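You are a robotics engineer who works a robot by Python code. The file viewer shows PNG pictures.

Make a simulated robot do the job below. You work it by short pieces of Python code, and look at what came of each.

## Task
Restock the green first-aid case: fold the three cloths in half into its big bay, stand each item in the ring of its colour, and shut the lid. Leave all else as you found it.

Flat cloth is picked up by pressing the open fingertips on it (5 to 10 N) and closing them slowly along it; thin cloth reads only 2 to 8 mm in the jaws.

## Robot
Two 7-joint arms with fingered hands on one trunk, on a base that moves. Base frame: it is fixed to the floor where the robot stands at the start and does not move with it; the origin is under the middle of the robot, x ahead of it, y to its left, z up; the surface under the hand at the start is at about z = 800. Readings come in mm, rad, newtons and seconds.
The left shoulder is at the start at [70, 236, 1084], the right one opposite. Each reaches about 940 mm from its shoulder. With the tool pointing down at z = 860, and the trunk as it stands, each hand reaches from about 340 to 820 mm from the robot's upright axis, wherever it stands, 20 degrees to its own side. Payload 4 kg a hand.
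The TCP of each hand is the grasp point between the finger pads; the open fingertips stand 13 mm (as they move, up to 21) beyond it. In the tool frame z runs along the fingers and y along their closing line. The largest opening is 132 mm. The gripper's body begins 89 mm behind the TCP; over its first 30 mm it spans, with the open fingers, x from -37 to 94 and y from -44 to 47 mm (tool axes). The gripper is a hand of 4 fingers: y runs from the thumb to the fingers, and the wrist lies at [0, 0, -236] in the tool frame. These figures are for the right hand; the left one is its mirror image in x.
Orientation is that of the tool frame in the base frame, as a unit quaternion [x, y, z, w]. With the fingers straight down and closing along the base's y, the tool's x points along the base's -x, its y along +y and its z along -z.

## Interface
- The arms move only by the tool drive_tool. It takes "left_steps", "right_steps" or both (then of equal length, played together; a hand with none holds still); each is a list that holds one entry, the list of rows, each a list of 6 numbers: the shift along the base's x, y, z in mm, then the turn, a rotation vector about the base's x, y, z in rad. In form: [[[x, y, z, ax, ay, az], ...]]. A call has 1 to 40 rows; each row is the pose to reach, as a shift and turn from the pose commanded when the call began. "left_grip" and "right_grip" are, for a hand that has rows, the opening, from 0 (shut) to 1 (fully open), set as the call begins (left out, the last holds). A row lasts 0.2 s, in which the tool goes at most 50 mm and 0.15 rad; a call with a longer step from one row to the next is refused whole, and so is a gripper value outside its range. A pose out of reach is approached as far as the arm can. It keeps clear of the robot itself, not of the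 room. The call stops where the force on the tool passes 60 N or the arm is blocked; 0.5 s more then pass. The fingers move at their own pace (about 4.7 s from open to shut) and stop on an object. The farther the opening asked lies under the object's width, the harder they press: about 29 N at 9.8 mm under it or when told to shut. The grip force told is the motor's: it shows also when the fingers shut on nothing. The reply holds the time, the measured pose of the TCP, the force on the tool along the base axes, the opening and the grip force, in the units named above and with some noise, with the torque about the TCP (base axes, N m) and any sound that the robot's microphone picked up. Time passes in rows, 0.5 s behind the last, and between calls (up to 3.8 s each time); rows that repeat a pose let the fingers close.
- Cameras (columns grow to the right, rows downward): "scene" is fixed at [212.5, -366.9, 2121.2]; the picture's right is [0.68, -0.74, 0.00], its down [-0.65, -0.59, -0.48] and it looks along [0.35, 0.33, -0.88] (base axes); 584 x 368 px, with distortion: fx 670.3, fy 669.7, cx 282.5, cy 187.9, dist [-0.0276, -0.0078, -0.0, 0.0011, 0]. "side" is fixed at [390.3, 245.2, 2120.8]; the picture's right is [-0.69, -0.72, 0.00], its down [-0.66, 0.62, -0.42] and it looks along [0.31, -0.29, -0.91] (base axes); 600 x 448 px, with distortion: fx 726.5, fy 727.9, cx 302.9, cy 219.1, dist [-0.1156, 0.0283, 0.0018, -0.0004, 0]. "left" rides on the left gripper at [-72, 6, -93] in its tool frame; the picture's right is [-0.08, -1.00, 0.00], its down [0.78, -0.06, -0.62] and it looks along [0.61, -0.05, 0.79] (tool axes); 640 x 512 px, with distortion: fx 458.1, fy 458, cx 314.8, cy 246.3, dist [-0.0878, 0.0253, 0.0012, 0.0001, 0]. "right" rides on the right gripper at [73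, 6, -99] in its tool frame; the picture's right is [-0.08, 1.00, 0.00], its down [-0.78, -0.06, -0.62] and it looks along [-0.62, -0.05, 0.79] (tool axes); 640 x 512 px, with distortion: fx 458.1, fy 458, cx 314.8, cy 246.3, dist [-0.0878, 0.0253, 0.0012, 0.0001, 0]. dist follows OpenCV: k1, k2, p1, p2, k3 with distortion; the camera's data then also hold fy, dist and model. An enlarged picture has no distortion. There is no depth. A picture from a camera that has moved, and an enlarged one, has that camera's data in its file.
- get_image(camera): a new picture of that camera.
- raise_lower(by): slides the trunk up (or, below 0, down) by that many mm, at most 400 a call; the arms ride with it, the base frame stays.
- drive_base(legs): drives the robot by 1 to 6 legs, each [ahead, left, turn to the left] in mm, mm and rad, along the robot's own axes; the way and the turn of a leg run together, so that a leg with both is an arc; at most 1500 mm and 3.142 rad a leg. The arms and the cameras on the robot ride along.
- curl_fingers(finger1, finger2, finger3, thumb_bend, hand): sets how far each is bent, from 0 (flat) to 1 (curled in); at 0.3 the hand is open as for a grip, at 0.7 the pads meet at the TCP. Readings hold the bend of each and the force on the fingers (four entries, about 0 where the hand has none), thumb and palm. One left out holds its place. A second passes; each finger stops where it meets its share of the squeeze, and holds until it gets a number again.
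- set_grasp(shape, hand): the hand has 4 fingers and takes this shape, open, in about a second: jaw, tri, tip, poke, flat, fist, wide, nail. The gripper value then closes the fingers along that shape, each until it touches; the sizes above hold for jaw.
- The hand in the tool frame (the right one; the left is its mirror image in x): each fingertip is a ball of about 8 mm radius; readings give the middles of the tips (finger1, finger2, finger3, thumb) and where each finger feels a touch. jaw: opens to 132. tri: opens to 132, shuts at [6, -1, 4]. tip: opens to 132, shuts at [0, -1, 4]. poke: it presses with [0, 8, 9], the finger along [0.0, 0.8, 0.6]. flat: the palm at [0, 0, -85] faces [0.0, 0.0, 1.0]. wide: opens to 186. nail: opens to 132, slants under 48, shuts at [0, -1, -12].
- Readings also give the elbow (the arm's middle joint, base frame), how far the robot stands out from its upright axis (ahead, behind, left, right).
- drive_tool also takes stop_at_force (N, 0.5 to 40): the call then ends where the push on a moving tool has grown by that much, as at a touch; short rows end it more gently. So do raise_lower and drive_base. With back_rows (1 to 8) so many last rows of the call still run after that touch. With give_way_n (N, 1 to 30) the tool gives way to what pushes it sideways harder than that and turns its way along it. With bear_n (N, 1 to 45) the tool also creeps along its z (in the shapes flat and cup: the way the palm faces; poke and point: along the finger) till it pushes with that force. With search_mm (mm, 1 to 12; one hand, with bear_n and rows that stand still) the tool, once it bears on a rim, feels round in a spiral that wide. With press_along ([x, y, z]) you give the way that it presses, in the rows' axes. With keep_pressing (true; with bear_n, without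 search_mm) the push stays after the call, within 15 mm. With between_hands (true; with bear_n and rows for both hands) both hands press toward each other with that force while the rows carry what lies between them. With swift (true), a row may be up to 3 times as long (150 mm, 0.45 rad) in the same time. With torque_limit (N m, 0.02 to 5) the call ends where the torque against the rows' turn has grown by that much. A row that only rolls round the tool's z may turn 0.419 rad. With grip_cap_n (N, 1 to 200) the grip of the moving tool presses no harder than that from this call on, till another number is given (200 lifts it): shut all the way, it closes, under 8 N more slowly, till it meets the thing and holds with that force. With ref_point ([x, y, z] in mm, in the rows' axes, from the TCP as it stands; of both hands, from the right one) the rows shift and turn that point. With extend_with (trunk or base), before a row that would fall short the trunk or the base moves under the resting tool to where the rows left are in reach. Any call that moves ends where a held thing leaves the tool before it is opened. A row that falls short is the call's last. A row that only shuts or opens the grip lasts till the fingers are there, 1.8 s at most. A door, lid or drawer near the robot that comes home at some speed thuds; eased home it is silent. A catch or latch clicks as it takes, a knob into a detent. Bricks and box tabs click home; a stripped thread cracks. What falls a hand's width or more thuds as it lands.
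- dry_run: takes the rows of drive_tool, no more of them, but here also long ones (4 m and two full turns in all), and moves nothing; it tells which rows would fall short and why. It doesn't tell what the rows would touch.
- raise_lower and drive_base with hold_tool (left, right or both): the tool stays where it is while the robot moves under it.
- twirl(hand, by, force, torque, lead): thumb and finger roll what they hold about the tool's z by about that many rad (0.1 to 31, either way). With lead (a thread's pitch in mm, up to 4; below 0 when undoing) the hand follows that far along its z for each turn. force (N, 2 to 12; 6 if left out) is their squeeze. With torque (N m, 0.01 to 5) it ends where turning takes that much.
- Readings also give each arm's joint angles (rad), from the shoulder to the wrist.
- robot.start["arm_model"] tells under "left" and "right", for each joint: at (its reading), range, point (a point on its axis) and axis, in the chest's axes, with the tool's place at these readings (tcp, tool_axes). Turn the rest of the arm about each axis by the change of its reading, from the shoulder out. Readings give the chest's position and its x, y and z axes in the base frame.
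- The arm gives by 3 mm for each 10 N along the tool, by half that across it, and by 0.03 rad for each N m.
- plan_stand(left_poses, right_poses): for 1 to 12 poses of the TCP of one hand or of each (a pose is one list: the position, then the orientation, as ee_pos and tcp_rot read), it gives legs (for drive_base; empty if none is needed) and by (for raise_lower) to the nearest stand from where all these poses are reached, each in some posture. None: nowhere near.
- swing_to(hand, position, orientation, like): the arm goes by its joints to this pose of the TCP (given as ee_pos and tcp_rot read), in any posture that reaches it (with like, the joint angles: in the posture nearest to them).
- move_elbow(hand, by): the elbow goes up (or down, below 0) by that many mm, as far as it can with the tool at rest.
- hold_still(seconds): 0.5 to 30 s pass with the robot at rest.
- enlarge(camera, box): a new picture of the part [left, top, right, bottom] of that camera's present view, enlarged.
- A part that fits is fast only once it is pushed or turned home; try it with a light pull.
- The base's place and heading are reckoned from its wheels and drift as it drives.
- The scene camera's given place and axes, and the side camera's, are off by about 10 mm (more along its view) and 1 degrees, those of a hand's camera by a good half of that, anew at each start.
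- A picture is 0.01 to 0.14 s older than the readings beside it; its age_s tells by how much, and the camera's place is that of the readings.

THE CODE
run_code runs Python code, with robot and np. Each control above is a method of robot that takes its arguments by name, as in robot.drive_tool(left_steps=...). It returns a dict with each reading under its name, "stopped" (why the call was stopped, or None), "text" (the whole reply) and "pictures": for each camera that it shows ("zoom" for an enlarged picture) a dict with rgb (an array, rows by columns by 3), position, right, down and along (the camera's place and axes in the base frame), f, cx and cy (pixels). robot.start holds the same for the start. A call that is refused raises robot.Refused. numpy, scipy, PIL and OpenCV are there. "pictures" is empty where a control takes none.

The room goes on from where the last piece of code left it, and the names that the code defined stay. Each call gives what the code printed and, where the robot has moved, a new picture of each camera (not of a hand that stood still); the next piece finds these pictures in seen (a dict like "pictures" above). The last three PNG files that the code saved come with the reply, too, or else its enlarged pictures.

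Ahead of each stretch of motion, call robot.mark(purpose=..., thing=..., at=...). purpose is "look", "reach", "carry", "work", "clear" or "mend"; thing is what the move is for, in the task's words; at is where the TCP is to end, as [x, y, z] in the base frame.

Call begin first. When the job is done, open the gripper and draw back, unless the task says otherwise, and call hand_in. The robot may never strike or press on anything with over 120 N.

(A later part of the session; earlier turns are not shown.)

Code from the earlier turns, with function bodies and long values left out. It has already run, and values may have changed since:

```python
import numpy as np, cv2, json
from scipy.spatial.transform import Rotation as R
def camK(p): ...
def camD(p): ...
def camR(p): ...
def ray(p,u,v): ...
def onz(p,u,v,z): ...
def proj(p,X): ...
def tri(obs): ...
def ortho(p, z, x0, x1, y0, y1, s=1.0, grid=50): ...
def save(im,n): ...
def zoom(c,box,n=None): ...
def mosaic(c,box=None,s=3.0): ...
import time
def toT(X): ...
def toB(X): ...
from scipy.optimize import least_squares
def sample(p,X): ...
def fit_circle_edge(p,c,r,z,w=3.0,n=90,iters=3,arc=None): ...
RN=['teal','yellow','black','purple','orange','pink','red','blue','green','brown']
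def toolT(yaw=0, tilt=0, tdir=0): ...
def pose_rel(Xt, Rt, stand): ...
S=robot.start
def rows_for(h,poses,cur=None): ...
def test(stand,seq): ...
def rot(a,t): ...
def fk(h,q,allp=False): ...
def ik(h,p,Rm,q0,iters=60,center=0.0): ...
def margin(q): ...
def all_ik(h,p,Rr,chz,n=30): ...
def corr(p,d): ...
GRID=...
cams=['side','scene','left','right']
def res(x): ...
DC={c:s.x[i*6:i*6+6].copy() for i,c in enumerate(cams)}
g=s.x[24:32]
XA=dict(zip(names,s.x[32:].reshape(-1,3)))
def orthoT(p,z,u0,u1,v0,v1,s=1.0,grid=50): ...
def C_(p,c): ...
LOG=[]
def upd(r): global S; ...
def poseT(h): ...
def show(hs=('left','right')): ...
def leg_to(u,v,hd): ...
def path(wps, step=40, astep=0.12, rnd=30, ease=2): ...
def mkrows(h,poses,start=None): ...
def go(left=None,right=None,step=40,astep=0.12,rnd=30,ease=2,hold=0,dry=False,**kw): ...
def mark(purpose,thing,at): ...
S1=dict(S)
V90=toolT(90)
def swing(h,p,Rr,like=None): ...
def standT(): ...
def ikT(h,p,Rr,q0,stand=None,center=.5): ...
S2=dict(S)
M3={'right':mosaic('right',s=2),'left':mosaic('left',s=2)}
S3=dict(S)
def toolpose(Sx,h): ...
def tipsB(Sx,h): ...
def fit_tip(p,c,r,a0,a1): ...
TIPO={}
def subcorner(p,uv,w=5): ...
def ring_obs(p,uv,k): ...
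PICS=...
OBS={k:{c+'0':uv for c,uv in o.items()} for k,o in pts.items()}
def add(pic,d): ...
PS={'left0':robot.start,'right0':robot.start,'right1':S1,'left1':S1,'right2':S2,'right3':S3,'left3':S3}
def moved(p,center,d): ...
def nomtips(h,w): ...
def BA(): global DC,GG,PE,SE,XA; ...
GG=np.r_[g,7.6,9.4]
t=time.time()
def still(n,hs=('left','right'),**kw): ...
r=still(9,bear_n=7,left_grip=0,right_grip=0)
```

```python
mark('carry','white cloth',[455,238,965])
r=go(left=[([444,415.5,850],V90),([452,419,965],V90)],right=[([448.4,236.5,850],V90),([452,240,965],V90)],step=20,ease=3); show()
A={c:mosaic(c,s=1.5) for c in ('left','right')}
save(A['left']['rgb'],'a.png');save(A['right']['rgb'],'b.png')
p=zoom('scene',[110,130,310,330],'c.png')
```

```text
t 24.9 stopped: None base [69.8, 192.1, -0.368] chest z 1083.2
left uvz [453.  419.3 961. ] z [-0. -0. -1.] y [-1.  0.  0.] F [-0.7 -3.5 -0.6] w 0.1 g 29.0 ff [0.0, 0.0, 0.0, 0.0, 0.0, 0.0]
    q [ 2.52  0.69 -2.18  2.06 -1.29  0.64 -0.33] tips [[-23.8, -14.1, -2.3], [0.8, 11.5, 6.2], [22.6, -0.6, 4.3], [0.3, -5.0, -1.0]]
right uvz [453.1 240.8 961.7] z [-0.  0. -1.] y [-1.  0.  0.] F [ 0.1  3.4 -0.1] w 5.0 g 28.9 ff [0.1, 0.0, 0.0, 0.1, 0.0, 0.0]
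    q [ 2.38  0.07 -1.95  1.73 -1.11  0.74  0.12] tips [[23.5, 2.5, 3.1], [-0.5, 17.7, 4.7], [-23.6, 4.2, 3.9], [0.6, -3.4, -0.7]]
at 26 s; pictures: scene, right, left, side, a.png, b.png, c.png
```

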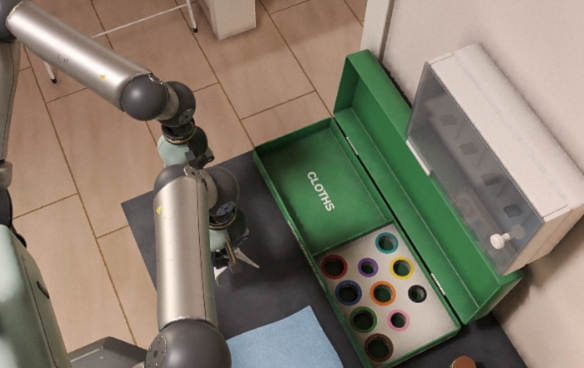

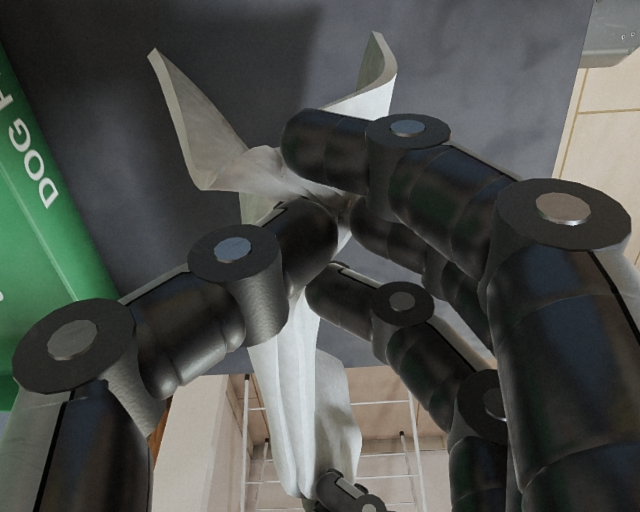

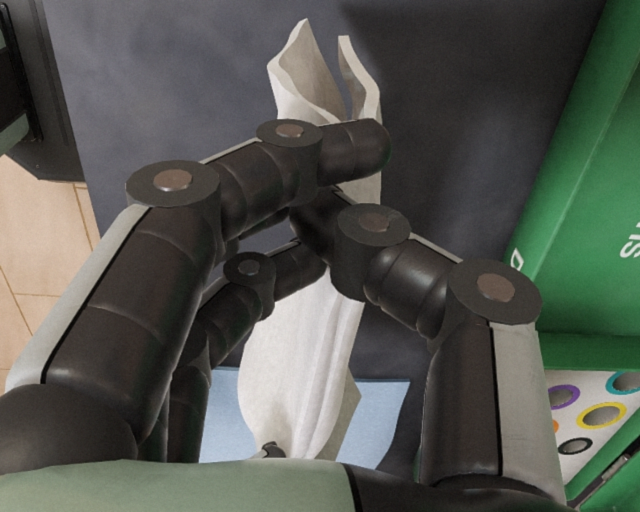

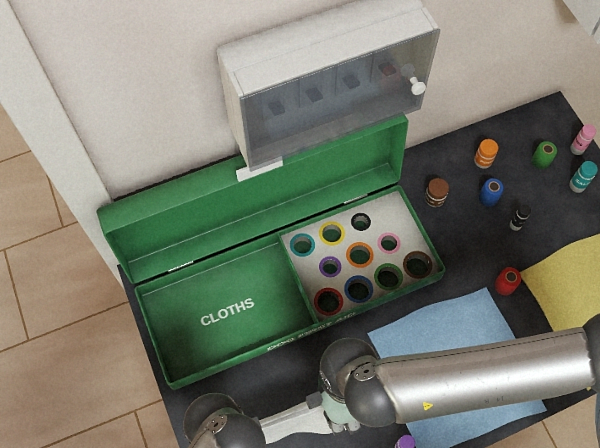

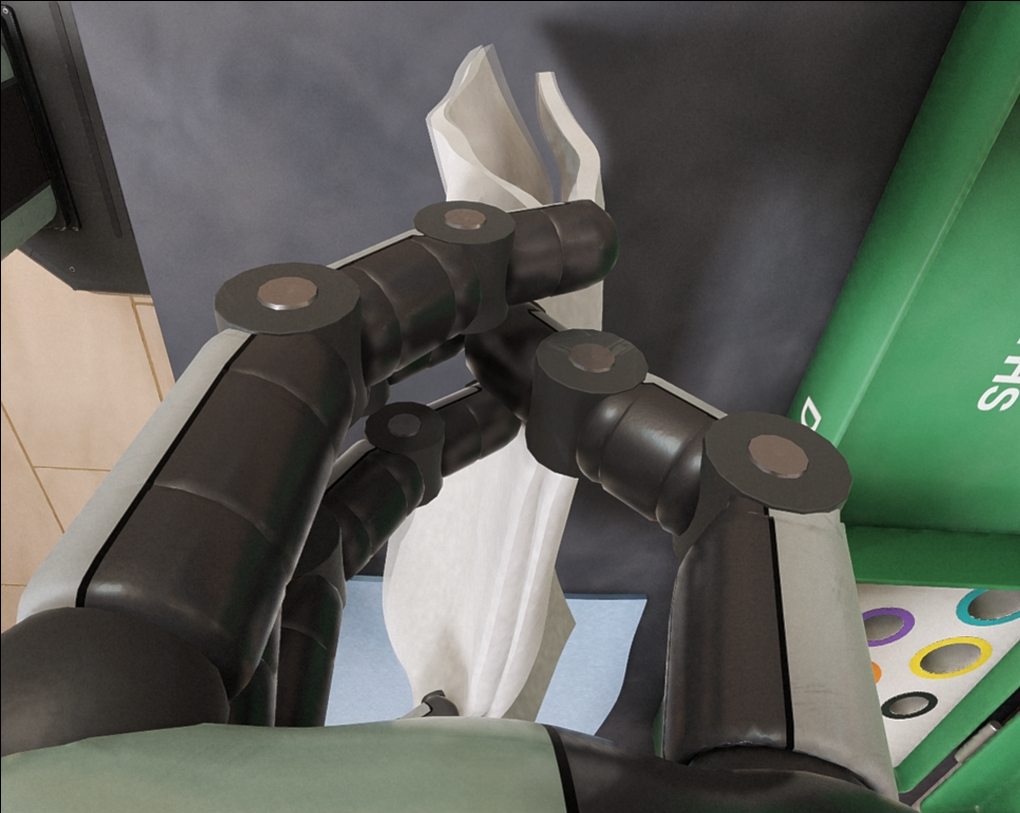

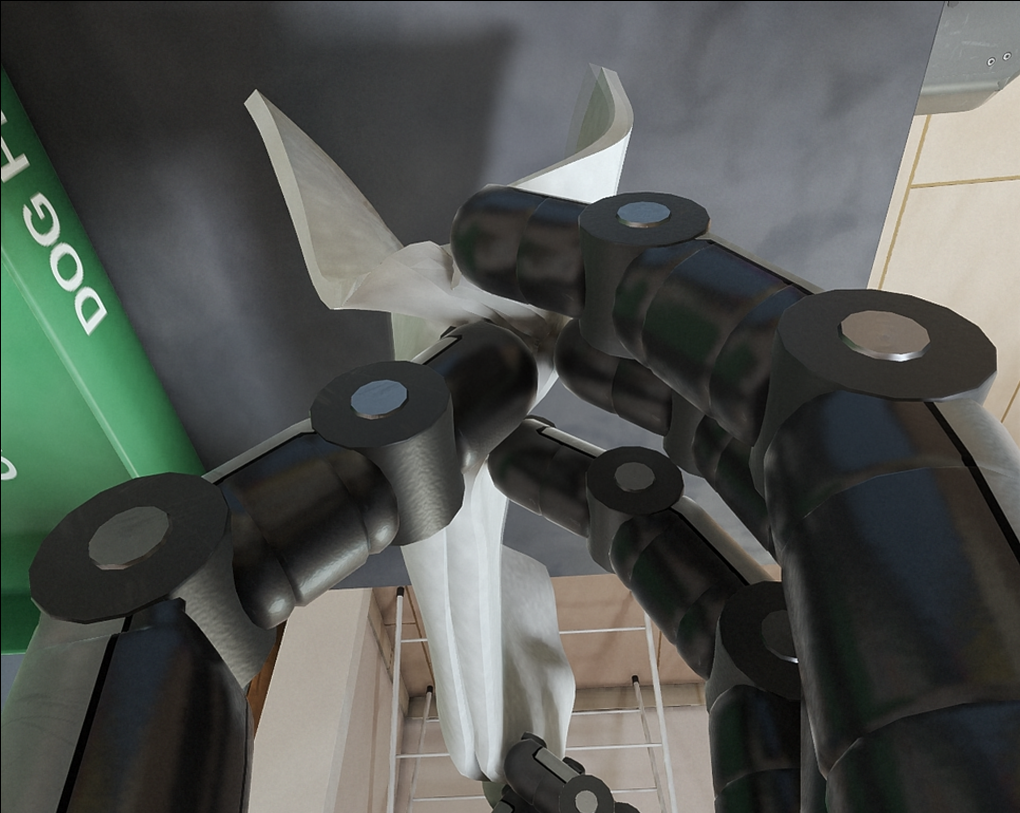

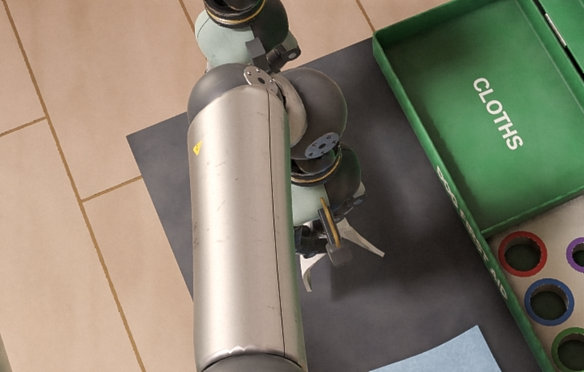

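```python
pr=C_(A['right'],'right'); ps=C_(p,'scene'); pl=C_(A['left'],'left')
for nm,o in {'farR':[(pr,256,90),(ps,384,254)],'nearR':[(pr,600,66),(ps,309,291)],'farR2':[(pr,256,90),(pl,575,628)],'nearL':[(pl,490,45),(pr,548,567)],'farRbend':[(pr,330,308),(ps,340,232)]}.items():
    X,e=tri(o); print(nm,toT(X),e)
for z in (850,865,880): print(z,toT(onz(pl,490,45,z)),toT(onz(pl,545,72,z)))
def both(seq,half=89):
    return dict(left=[([u,v+half,z],toolT(90,t)) for u,v,z,t in seq],right=[([u,v-half,z],toolT(90,t)) for u,v,z,t in seq])
for t in (25,30,35,40):
    go(**both([(620,343,970,t*.5),(790,343,950,t),(795,343,915,t),(740,343,860,t*.9),(665,343,828,t*.6)]),dry=True)
```

```text
farR [510.65 213.29 872.09] [0.5038818376095622, 0.5038818376096106]
nearR [422.99 221.13 841.1 ] [1.1245433865774865, 1.1245433865775922]
farR2 [506.58 210.36 887.02] [0.8931949060992007, 0.8931949060994304]
nearL [447.29 448.85 840.2 ] [1.8282422390052855, 1.828242239005215]
farRbend [ 463.    201.94 1002.55] [0.3728491666956715, 0.37284916669565504]
850 [449.1  450.81 850.  ] [466.35 444.74 850.  ]
865 [449.09 453.8  865.  ] [465.18 448.13 865.  ]
880 [449.07 456.79 880.  ] [464.02 451.53 880.  ]
16 rows; ["right hand would fall short: row 9, 10, 11 (row 9: the arm would meet the robot's body; short by 6.0 mm and 0.0 rad; another posture of the arm reaches the last pose; with extend_with the robot looks for a place from which the rows are in reach)", 'left fingertips at the last pose, as now bent (base frame): [[797.0, 179.0, 834.0], [768.0, 166.0, 820.0], [770.0, 140.0, 824.0], [780.0, 161.0, 831.0]]']
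16 rows; ['every row is in reach', 'left fingertips at the last pose, as now bent (base frame): [[796.0, 179.0, 835.0], [768.0, 166.0, 819.0], [770.0, 140.0, 824.0], [780.0, 161.0, 832.0]]']
16 rows; ['every row is in reach', 'left fingertips at the last pose, as now bent (base frame): [[796.0, 180.0, 835.0], [769.0, 165.0, 819.0], [771.0, 140.0, 824.0], [780.0, 161.0, 832.0]]']
16 rows; ['every row is in reach', 'left fingertips at the last pose, as now bent (base frame): [[796.0, 180.0, 836.0], [769.0, 165.0, 818.0], [771.0, 140.0, 824.0], [780.0, 161.0, 832.0]]']
at 26 s; pictures: scene, side
```

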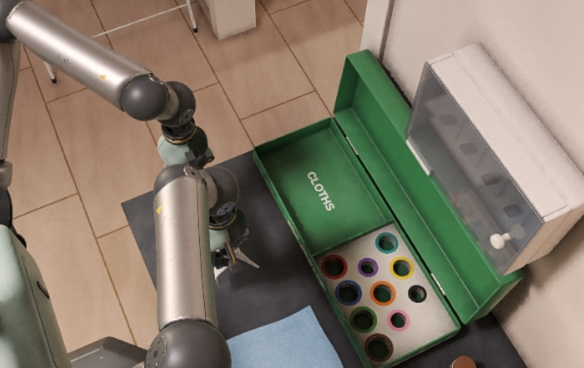

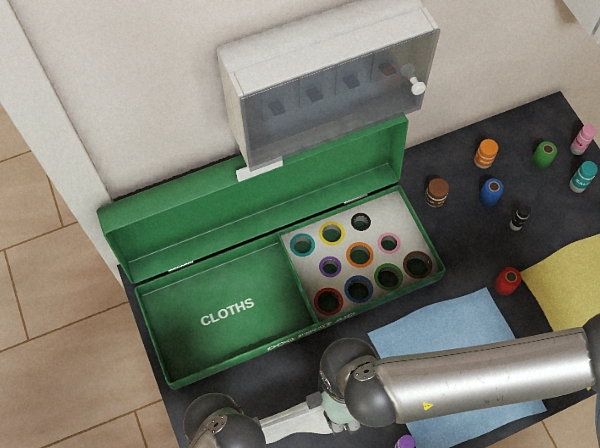

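```python
def intool(p,Sx,h):
    o,Rr=toolpose(Sx,h); q=dict(p); q['position']=Rr.inv().apply(p['position']-o)
    for k in ['right','down','along']: q[k]=Rr.inv().apply(p[k])
    return q
def onx(p,u,v,x):
    o,d=ray(p,u,v); return o+d*(x-o[0])/d[0]
q=intool(pr,S,'right'); print('cam in tool',q['position'])
for nm,uv,x in (('f1 dist',(643,213),33),('f1 dist rim',(708,220),33),('f1 mid',(884,333),34),('f1 mid rim',(996,360),34),('f3 dist',(634,476),-13),('th dist',(379,398),12),('th rim',(312,410),12),('th mid',(128,536),13),('th mid rim',(30,570),13)):
    print(nm,onx(q,*uv,x))
q=intool(C_(M3['right'],'right'),S3,'right')
for nm,uv,x in (('f1 dist',(1128,274),33),('f1 dist rim',(1227,290),33),('f2 dist',(1075,485),10),('th dist',(276,538),12),('th rim',(183,565),12)):
    print(nm,onx(q,*uv,x))
q=intool(C_(M3['left'],'left'),S3,'left')
for nm,uv,x in (('f1 dist',(279,263),-33),('f1 mid',(62,398),-34),('f1 mid rim',(177,400),-34),('th dist',(950,477),-12),('th mid',(1164,645),-13),('th mid rim',(1270,690),-13)):
    print(nm,onx(q,*uv,x))
```

```text
cam in tool [ 68.06   7.06 -91.58]
f1 dist [ 33.    21.15 -12.52]
f1 dist rim [ 33.    28.18 -15.76]
f1 mid [ 34.    36.66 -42.47]
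f1 mid rim [ 34.    43.29 -47.14]
f3 dist [-13.    22.13 -11.22]
th dist [ 12.   -14.21 -18.81]
th rim [ 12.   -23.02 -20.57]
th mid [ 13.   -38.32 -42.11]
th mid rim [ 13.   -47.14 -46.16]
f1 dist [ 33.    44.06 -14.97]
f1 dist rim [ 33.    50.37 -19.39]
f2 dist [ 10.    44.19 -14.32]
th dist [ 12.   -37.91 -18.09]
th rim [ 12.   -46.2  -21.65]
f1 dist [-33.    43.73 -15.86]
f1 mid [-34.    50.63 -48.12]
f1 mid rim [-34.    41.74 -47.21]
th dist [-12.   -37.78 -18.11]
th mid [-13.   -52.59 -47.85]
th mid rim [-13.   -60.97 -53.36]
at 26 s; pictures: none, as the robot has not moved
```

```python
kw=both([(560,340,980,10),(680,343,980,24),(783,343,958,32),(786,343,935,32)],half=88.5)
go(**kw,step=25,ease=3,dry=True)
mark('carry','white cloth',[786,254,935])
r=go(**kw,step=25,ease=3); show()
zoom('side',[120,200,340,400],'a.png'); zoom('scene',[230,90,420,280],'b.png');
```

```text
18 rows; ['every row is in reach', 'left fingertips at the last pose, as now bent (base frame): [[907.0, 136.0, 944.0], [883.0, 120.0, 924.0], [884.0, 95.0, 932.0], [892.0, 117.0, 940.0]]']
STOPPED stopped in row 9 (right hand): the held thing left the tool; the commanded pose is now the measured one
t 28.3 stopped: stopped in row 9 (right hand): the held thing left the tool; the commanded pose is now the measured one base [69.9, 192.1, -0.368] chest z 1083.5
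left uvz [624.8 431.8 980. ] z [ 0.3   0.   -0.95] y [-0.95 -0.01 -0.3 ] F [-0.5  0.1  0. ] w 52.6 g 28.7 ff [0.0, 0.0, 0.0, 0.1, 0.0, 0.0]
    q [ 2.4   0.56 -2.24  1.67 -1.16  0.4  -0.52] tips [[-23.1, -11.3, -1.4], [-0.2, 8.8, 6.1], [23.0, -11.8, -1.3], [0.4, -1.2, -2.3]]
right uvz [625.5 251.7 979.4] z [ 0.3  -0.01 -0.95] y [-0.95 -0.   -0.3 ] F [ 0.1 -0.4  0.3] w 0.0 g 26.7 ff [0.1, 0.0, 0.0, 0.0, 0.0, 0.1]
    q [ 2.33 -0.12 -2.17  1.3  -1.05  0.6  -0.13] tips [[23.0, -8.5, -1.6], [0.0, 17.1, 4.9], [-23.7, -8.9, -2.1], [0.2, 8.0, -5.8]]
at 28 s; pictures: scene, right, left, side, a.png, b.png
```

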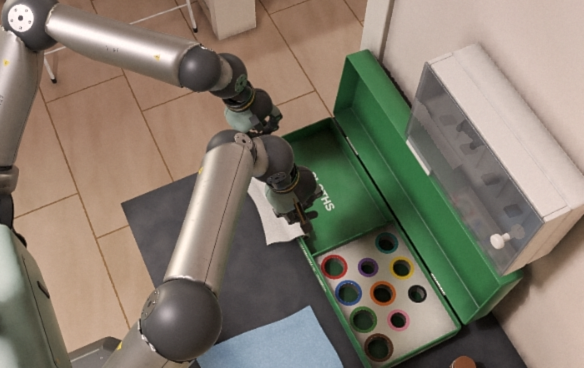

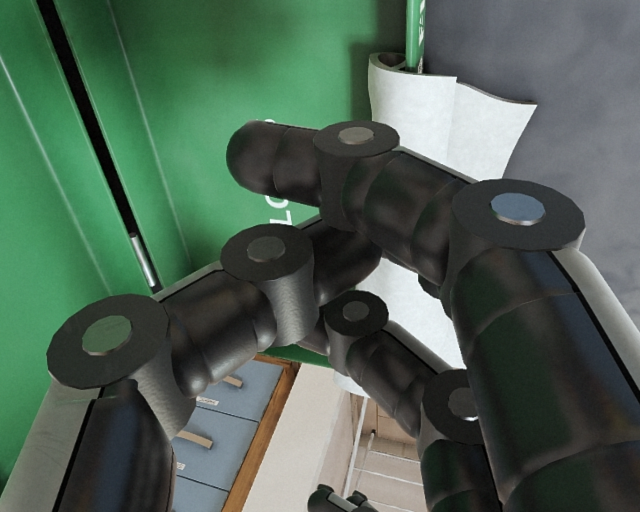

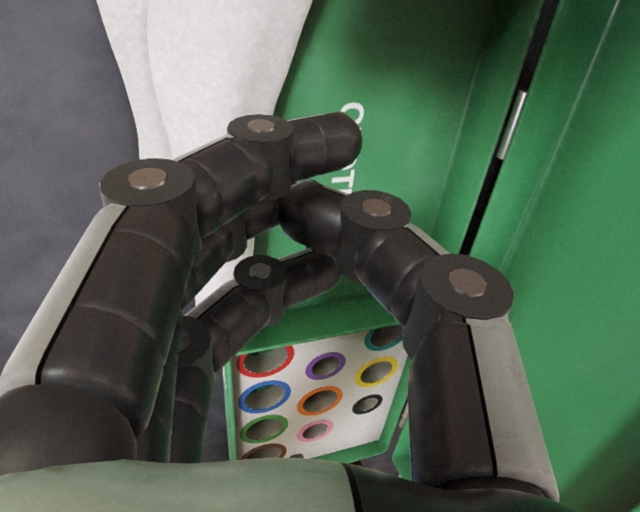

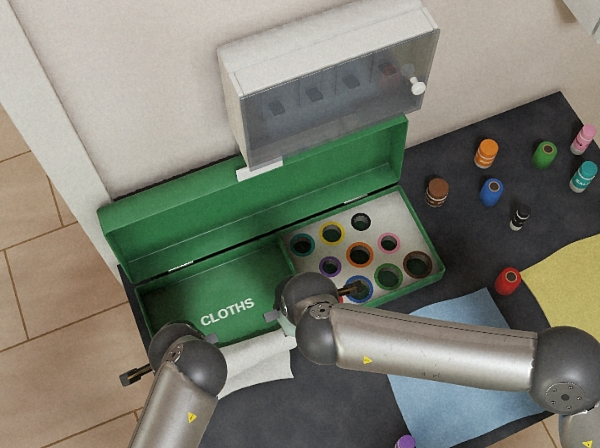

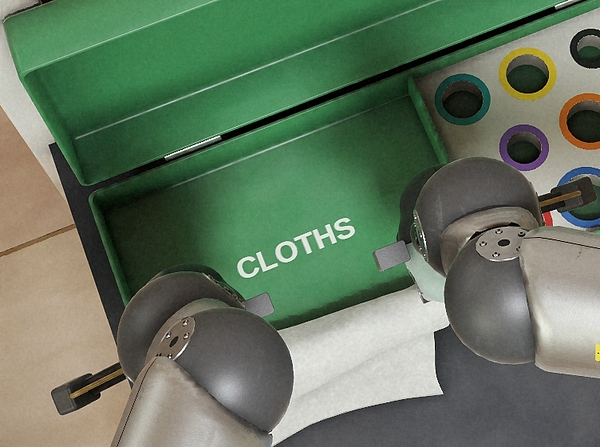

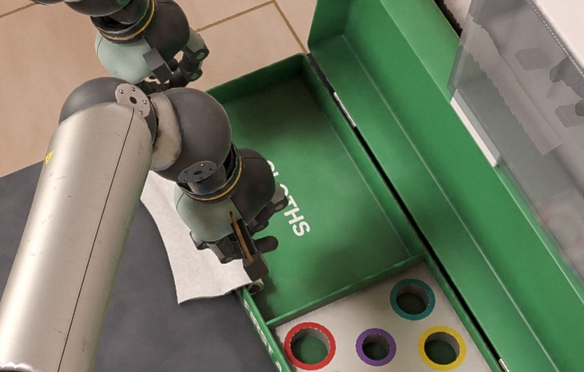

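```python
A={c:mosaic(c,s=2) for c in ('left','right')}; SA=dict(S)
save(A['left']['rgb'],'a.png');save(A['right']['rgb'],'b.png')
A['side']=mosaic('side',[170,300,330,430],s=6); save(A['side']['rgb'],'c.png')
print(LOG[-1]['text'])
```

```text
clock: 28.3
left_ee_pos: [738.9, 175.6, 980.0]
left_tcp_rot: [-0.561, 0.814, -0.124, 0.086]
left_contact_force: [-0.4, 0.3, 0.0]
left_moment: [-0.06, -0.06, -0.01]
left_grip_width: 52.6
left_grasp_force: 28.7
left_shape: jaw
left_bend: [0.79, 0.69, 0.79, 0.79]
left_finger forces: [0.0, 0.0, 0.0, 0.1, 0.0, 0.0]
left_fingertips: [[-23.1, -11.3, -1.4], [-0.2, 8.8, 6.1], [23.0, -11.8, -1.3], [0.4, -1.2, -2.3]]
left_joint angles: [2.403, 0.559, -2.241, 1.67, -1.162, 0.398, -0.518]
left_elbow: [489.8, 452.8, 1298.0]
right_ee_pos: [674.2, 7.5, 979.4]
right_tcp_rot: [-0.558, 0.816, -0.126, 0.083]
right_contact_force: [0.0, -0.4, 0.3]
right_moment: [0.06, 0.0, 0.02]
right_grip_width: 0.0
right_grasp_force: 26.7
right_shape: jaw
right_bend: [0.77, 0.65, 0.78, 0.76]
right_finger forces: [0.1, 0.0, 0.0, 0.0, 0.0, 0.1]
right_fingertips: [[23.0, -8.5, -1.6], [0.0, 17.1, 4.9], [-23.7, -8.9, -2.1], [0.2, 8.0, -5.8]]
right_joint angles: [2.335, -0.115, -2.168, 1.304, -1.051, 0.602, -0.133]
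right_elbow: [316.9, -91.0, 1307.9]
left joints allow a turn about the tool's z of: [2.618, -3.491]
right joints allow a turn about the tool's z of: [3.316, -3.142]
trunk travel left (down, up): [-563.0, 377.0]
robot x, y, heading: [69.9, 192.1, -0.368]
stands out: [660.0, 290.0, 490.0, 300.0]
chest position: [77.8, 187.3, 1083.5]
chest axes: [[0.9311, -0.3647, -0.0043], [0.3647, 0.9311, -0.0013], [0.0045, -0.0003, 1.0]]
stopped in row 9 (right hand): the held thing left the tool; the commanded pose is now the measured one
at 31 s; pictures: a.png, b.png, c.png
```

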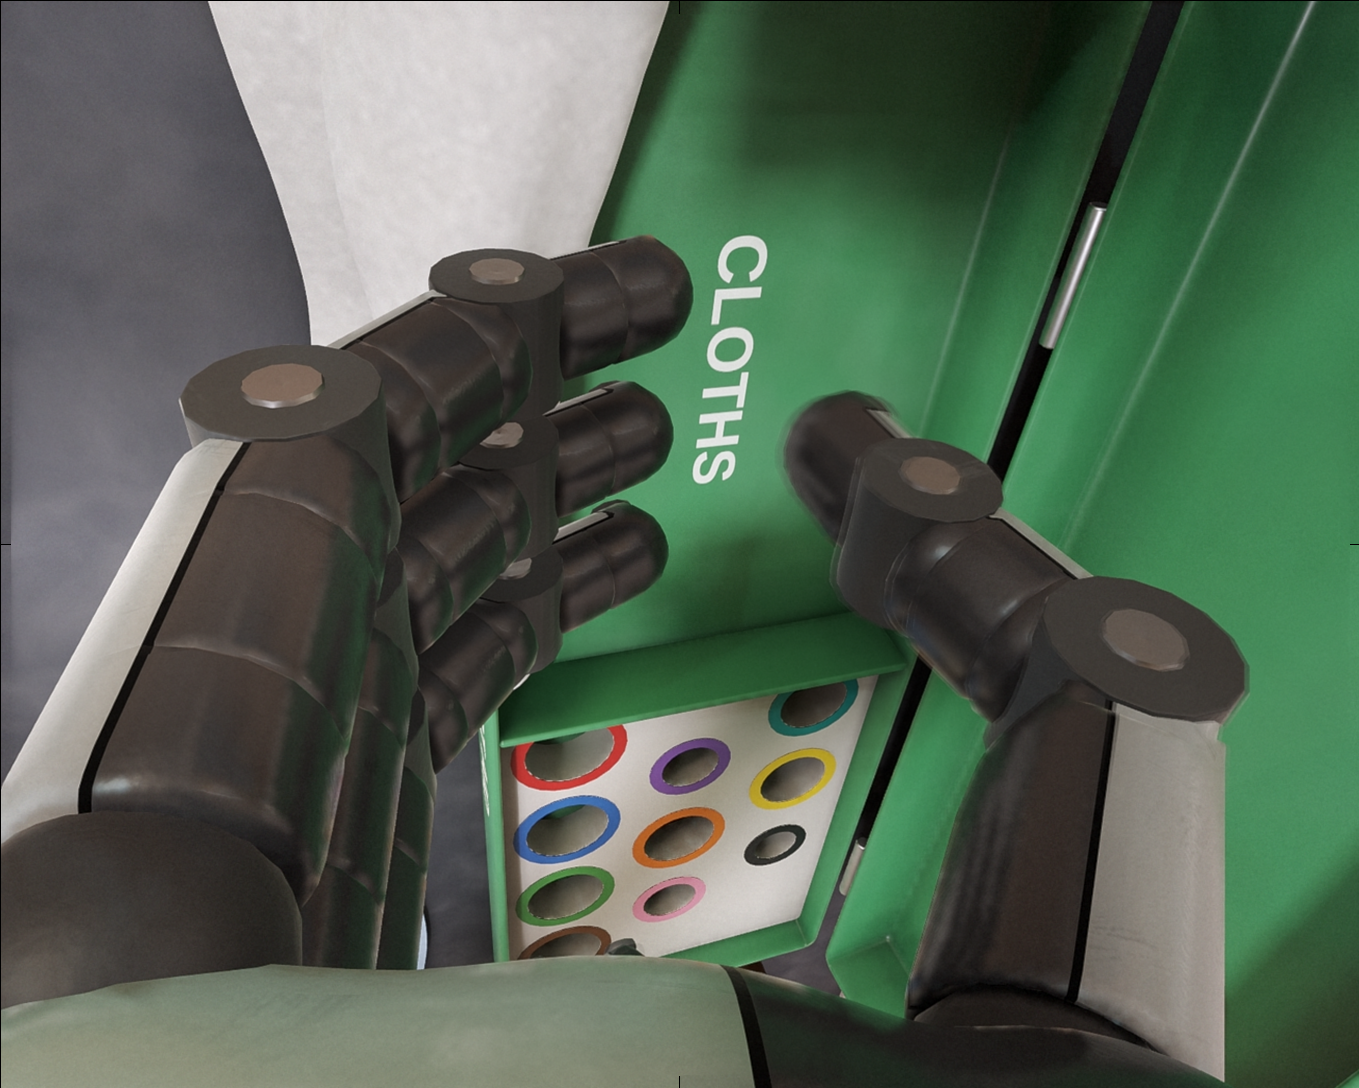

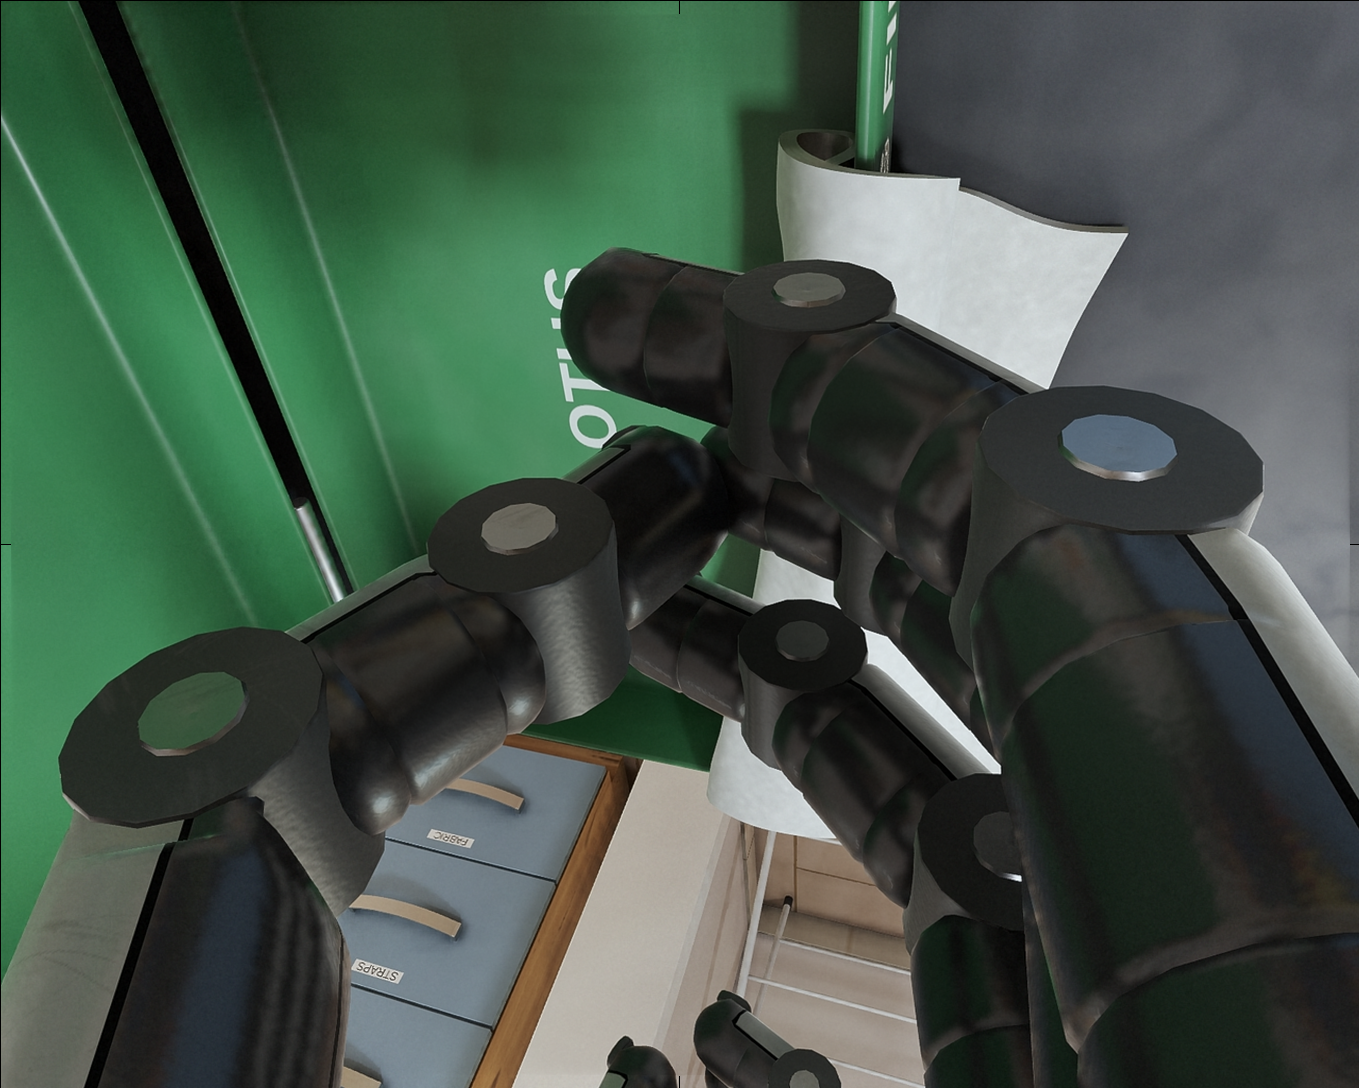

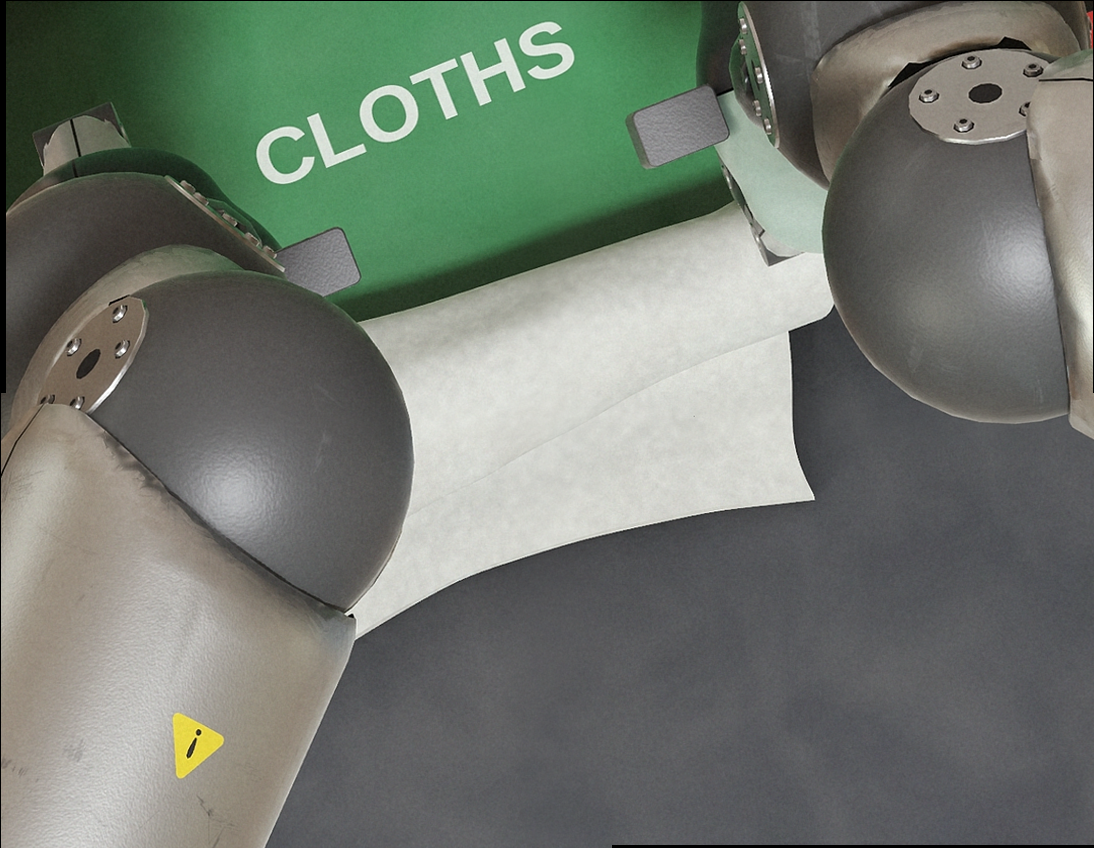

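```python
A['scene']=mosaic('scene',[230,160,340,270],s=6); save(A['scene']['rgb'],'a.png')
zoom('right',[340,20,560,200],'b.png');
```

```text
at 31 s; pictures: a.png, b.png
```

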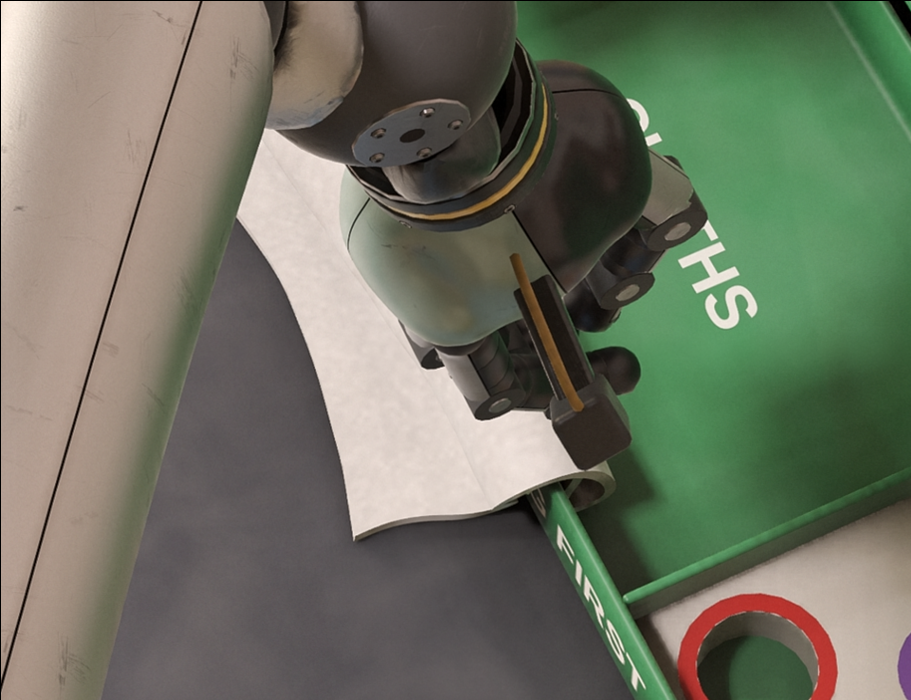

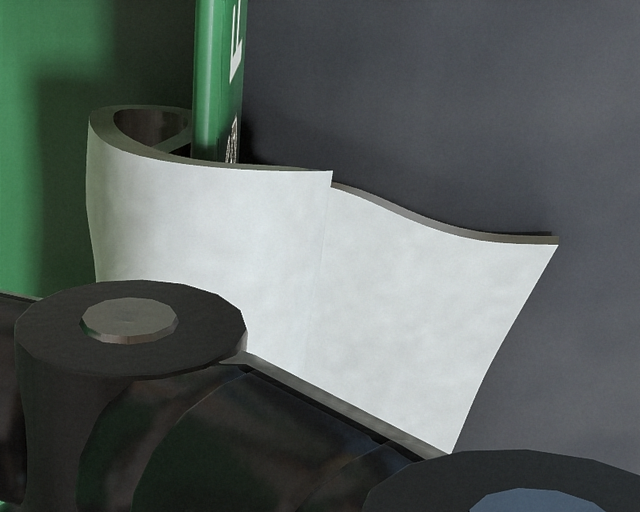

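```python
pr=C_(A['right'],'right'); pl=C_(A['left'],'left'); ps=C_(A['scene'],'scene'); pd=C_(A['side'],'side')
for nm,o in {'lowR':[(pr,1128,233),(ps,354,541),(pd,815,500)],'upR':[(pr,960,181),(ps,492,512)],'loop':[(pr,779,145),(ps,614,483)]}.items():
    X,e=tri(o); print(nm,toT(X),np.round(e,1))
print('low edge side',[toT(onz(pd,*uv,806)).round() for uv in [(815,500),(700,513),(560,548),(470,577),(400,612),(355,640)]])
print('low edge left',[toT(onz(pl,*uv,806)).round() for uv in [(210,0),(250,110),(290,220),(310,340)]])
print('up edge side',[toT(onz(pd,*uv,832)).round() for uv in [(828,316),(790,331),(660,380),(560,432),(480,475),(415,512)]])
print('up edge left',[toT(onz(pl,*uv,832)).round() for uv in [(320,30),(325,150),(345,230),(372,310)]])
print('loop left',[toT(onz(pl,*uv,835)).round() for uv in [(668,0),(630,120),(590,240)]])
print('far end',[toT(onz(pr,*uv,z)).round() for uv in [(710,800),(760,828),(830,838)] for z in (835,850)])
r=robot.hold_still if False else None
save(orthoT(pl,806,480,700,300,520,3.5),'a.png'); save(orthoT(pd,806,480,700,180,480,3.5),'b.png')
```

```text
lowR [554.19 276.85 805.54] [2.2 1.6 1. ]
upR [598.44 258.23 826.1 ] [2.1 2.1]
loop [651.57 263.07 787.78] [0.4 0.4]
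low edge side [array([553., 276., 806.]), array([563., 310., 806.]), array([570., 352., 806.]), array([572., 380., 806.]), array([570., 403., 806.]), array([568., 418., 806.])]
low edge left [array([559., 460., 806.]), array([564., 434., 806.]), array([570., 405., 806.]), array([570., 366., 806.])]
up edge side [array([597., 253., 832.]), array([598., 266., 832.]), array([599., 307., 832.]), array([596., 340., 832.]), array([593., 367., 832.]), array([590., 388., 832.])]
up edge left [array([585., 459., 832.]), array([582., 432., 832.]), array([584., 411., 832.]), array([589., 388., 832.])]
loop left [array([670., 470., 835.]), array([662., 441., 835.]), array([652., 408., 835.])]
far end [array([672., 526., 835.]), array([667., 503., 850.]), array([650., 538., 835.]), array([646., 515., 850.]), array([620., 534., 835.]), array([618., 511., 850.])]
at 31 s; pictures: a.png, b.png
```

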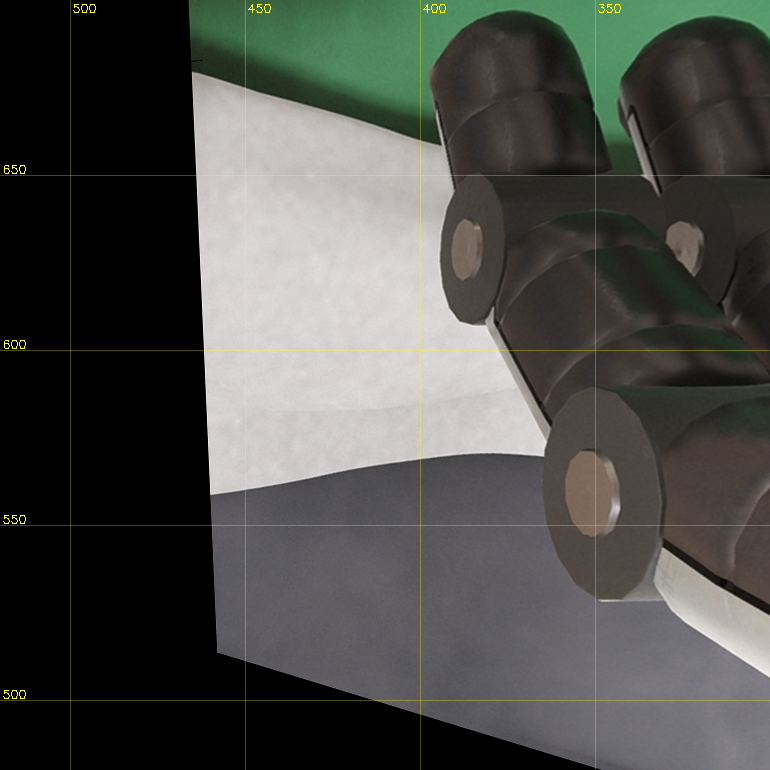

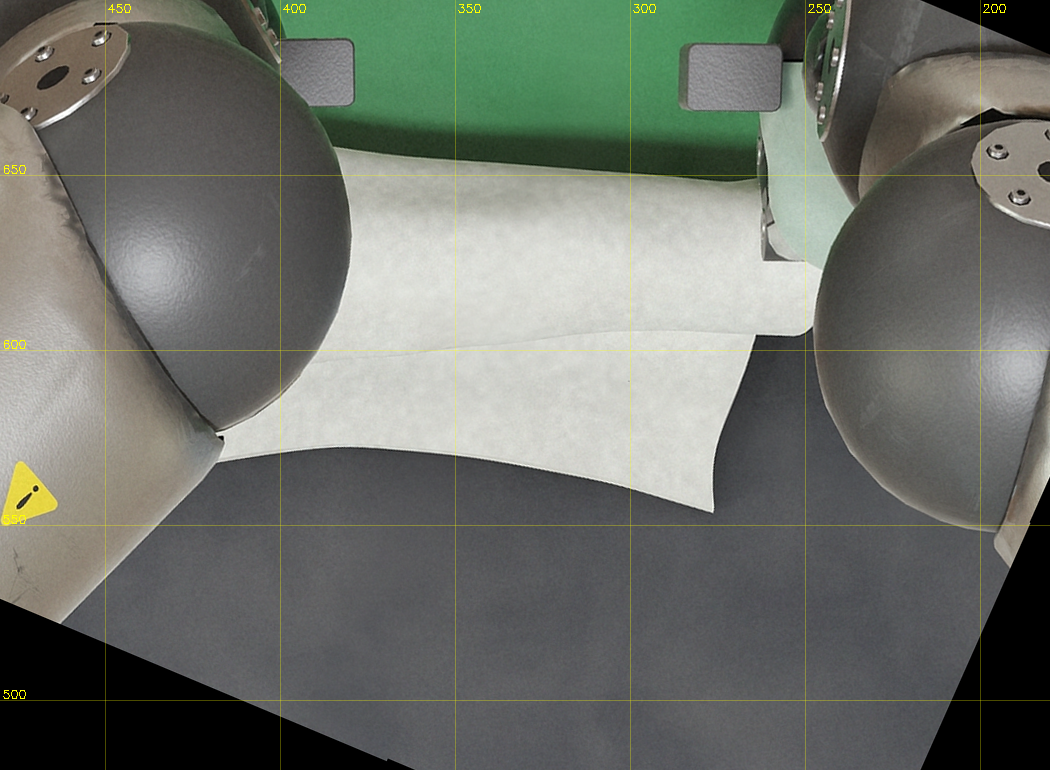

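```python
T15=toolT(90,15)
kw=dict(left=[([579,464,875],T15)],right=[([586,312,875],T15)])
go(**kw,dry=True)
go(left=[([579,464,875],T15),([579,464,820],T15),([385,414,817],toolT(90,3))],right=[([586,312,875],T15),([586,312,820],T15),([392,262,817],toolT(90,3))],dry=True)
mark('mend','white cloth',[586,312,875])
r=go(**kw,step=25,left_grip=10/132,right_grip=10/132,hold=1); show()
A={c:mosaic(c,s=2) for c in ('left','right')}; SA=dict(S)
save(A['left']['rgb'],'a.png');save(A['right']['rgb'],'b.png')
```

```text
5 rows; ['every row is in reach', 'left fingertips at the last pose, as now bent (base frame): [[713.0, 244.0, 869.0], [705.0, 223.0, 868.0], [698.0, 201.0, 870.0], [725.0, 215.0, 876.0]]']
12 rows; ['every row is in reach', 'left fingertips at the last pose, as now bent (base frame): [[513.0, 269.0, 812.0], [505.0, 247.0, 811.0], [498.0, 226.0, 812.0], [526.0, 239.0, 814.0]]']
t 33.4 stopped: None base [69.8, 192.1, -0.368] chest z 1083.8
left uvz [578.7 464.1 875.5] z [ 0.26  0.   -0.96] y [-0.96 -0.   -0.26] F [-0.1  0.1  0.1] w 9.3 g 0.1 ff [0.0, 0.1, 0.0, 0.0, 0.0, 0.0]
    q [ 2.23  0.77 -2.18  1.89 -1.17  0.16 -0.5 ] tips [[-23.3, 12.8, 4.3], [0.1, 12.6, 6.0], [22.6, 12.8, 5.1], [0.1, -15.1, 4.2]]
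right uvz [585.4 312.1 875.3] z [ 0.27 -0.   -0.96] y [-0.96  0.   -0.27] F [ 0.1 -0.4  0.2] w 11.7 g 0.2 ff [0.0, 0.1, 0.0, 0.0, 0.1, 0.1]
    q [ 2.17 -0.23 -2.13  1.34 -1.02  0.45  0.04] tips [[23.1, 13.5, 4.9], [-0.4, 13.9, 6.5], [-23.7, 13.5, 4.5], [-0.2, -15.2, 3.9]]
at 33 s; pictures: scene, right, left, side, a.png, b.png
```

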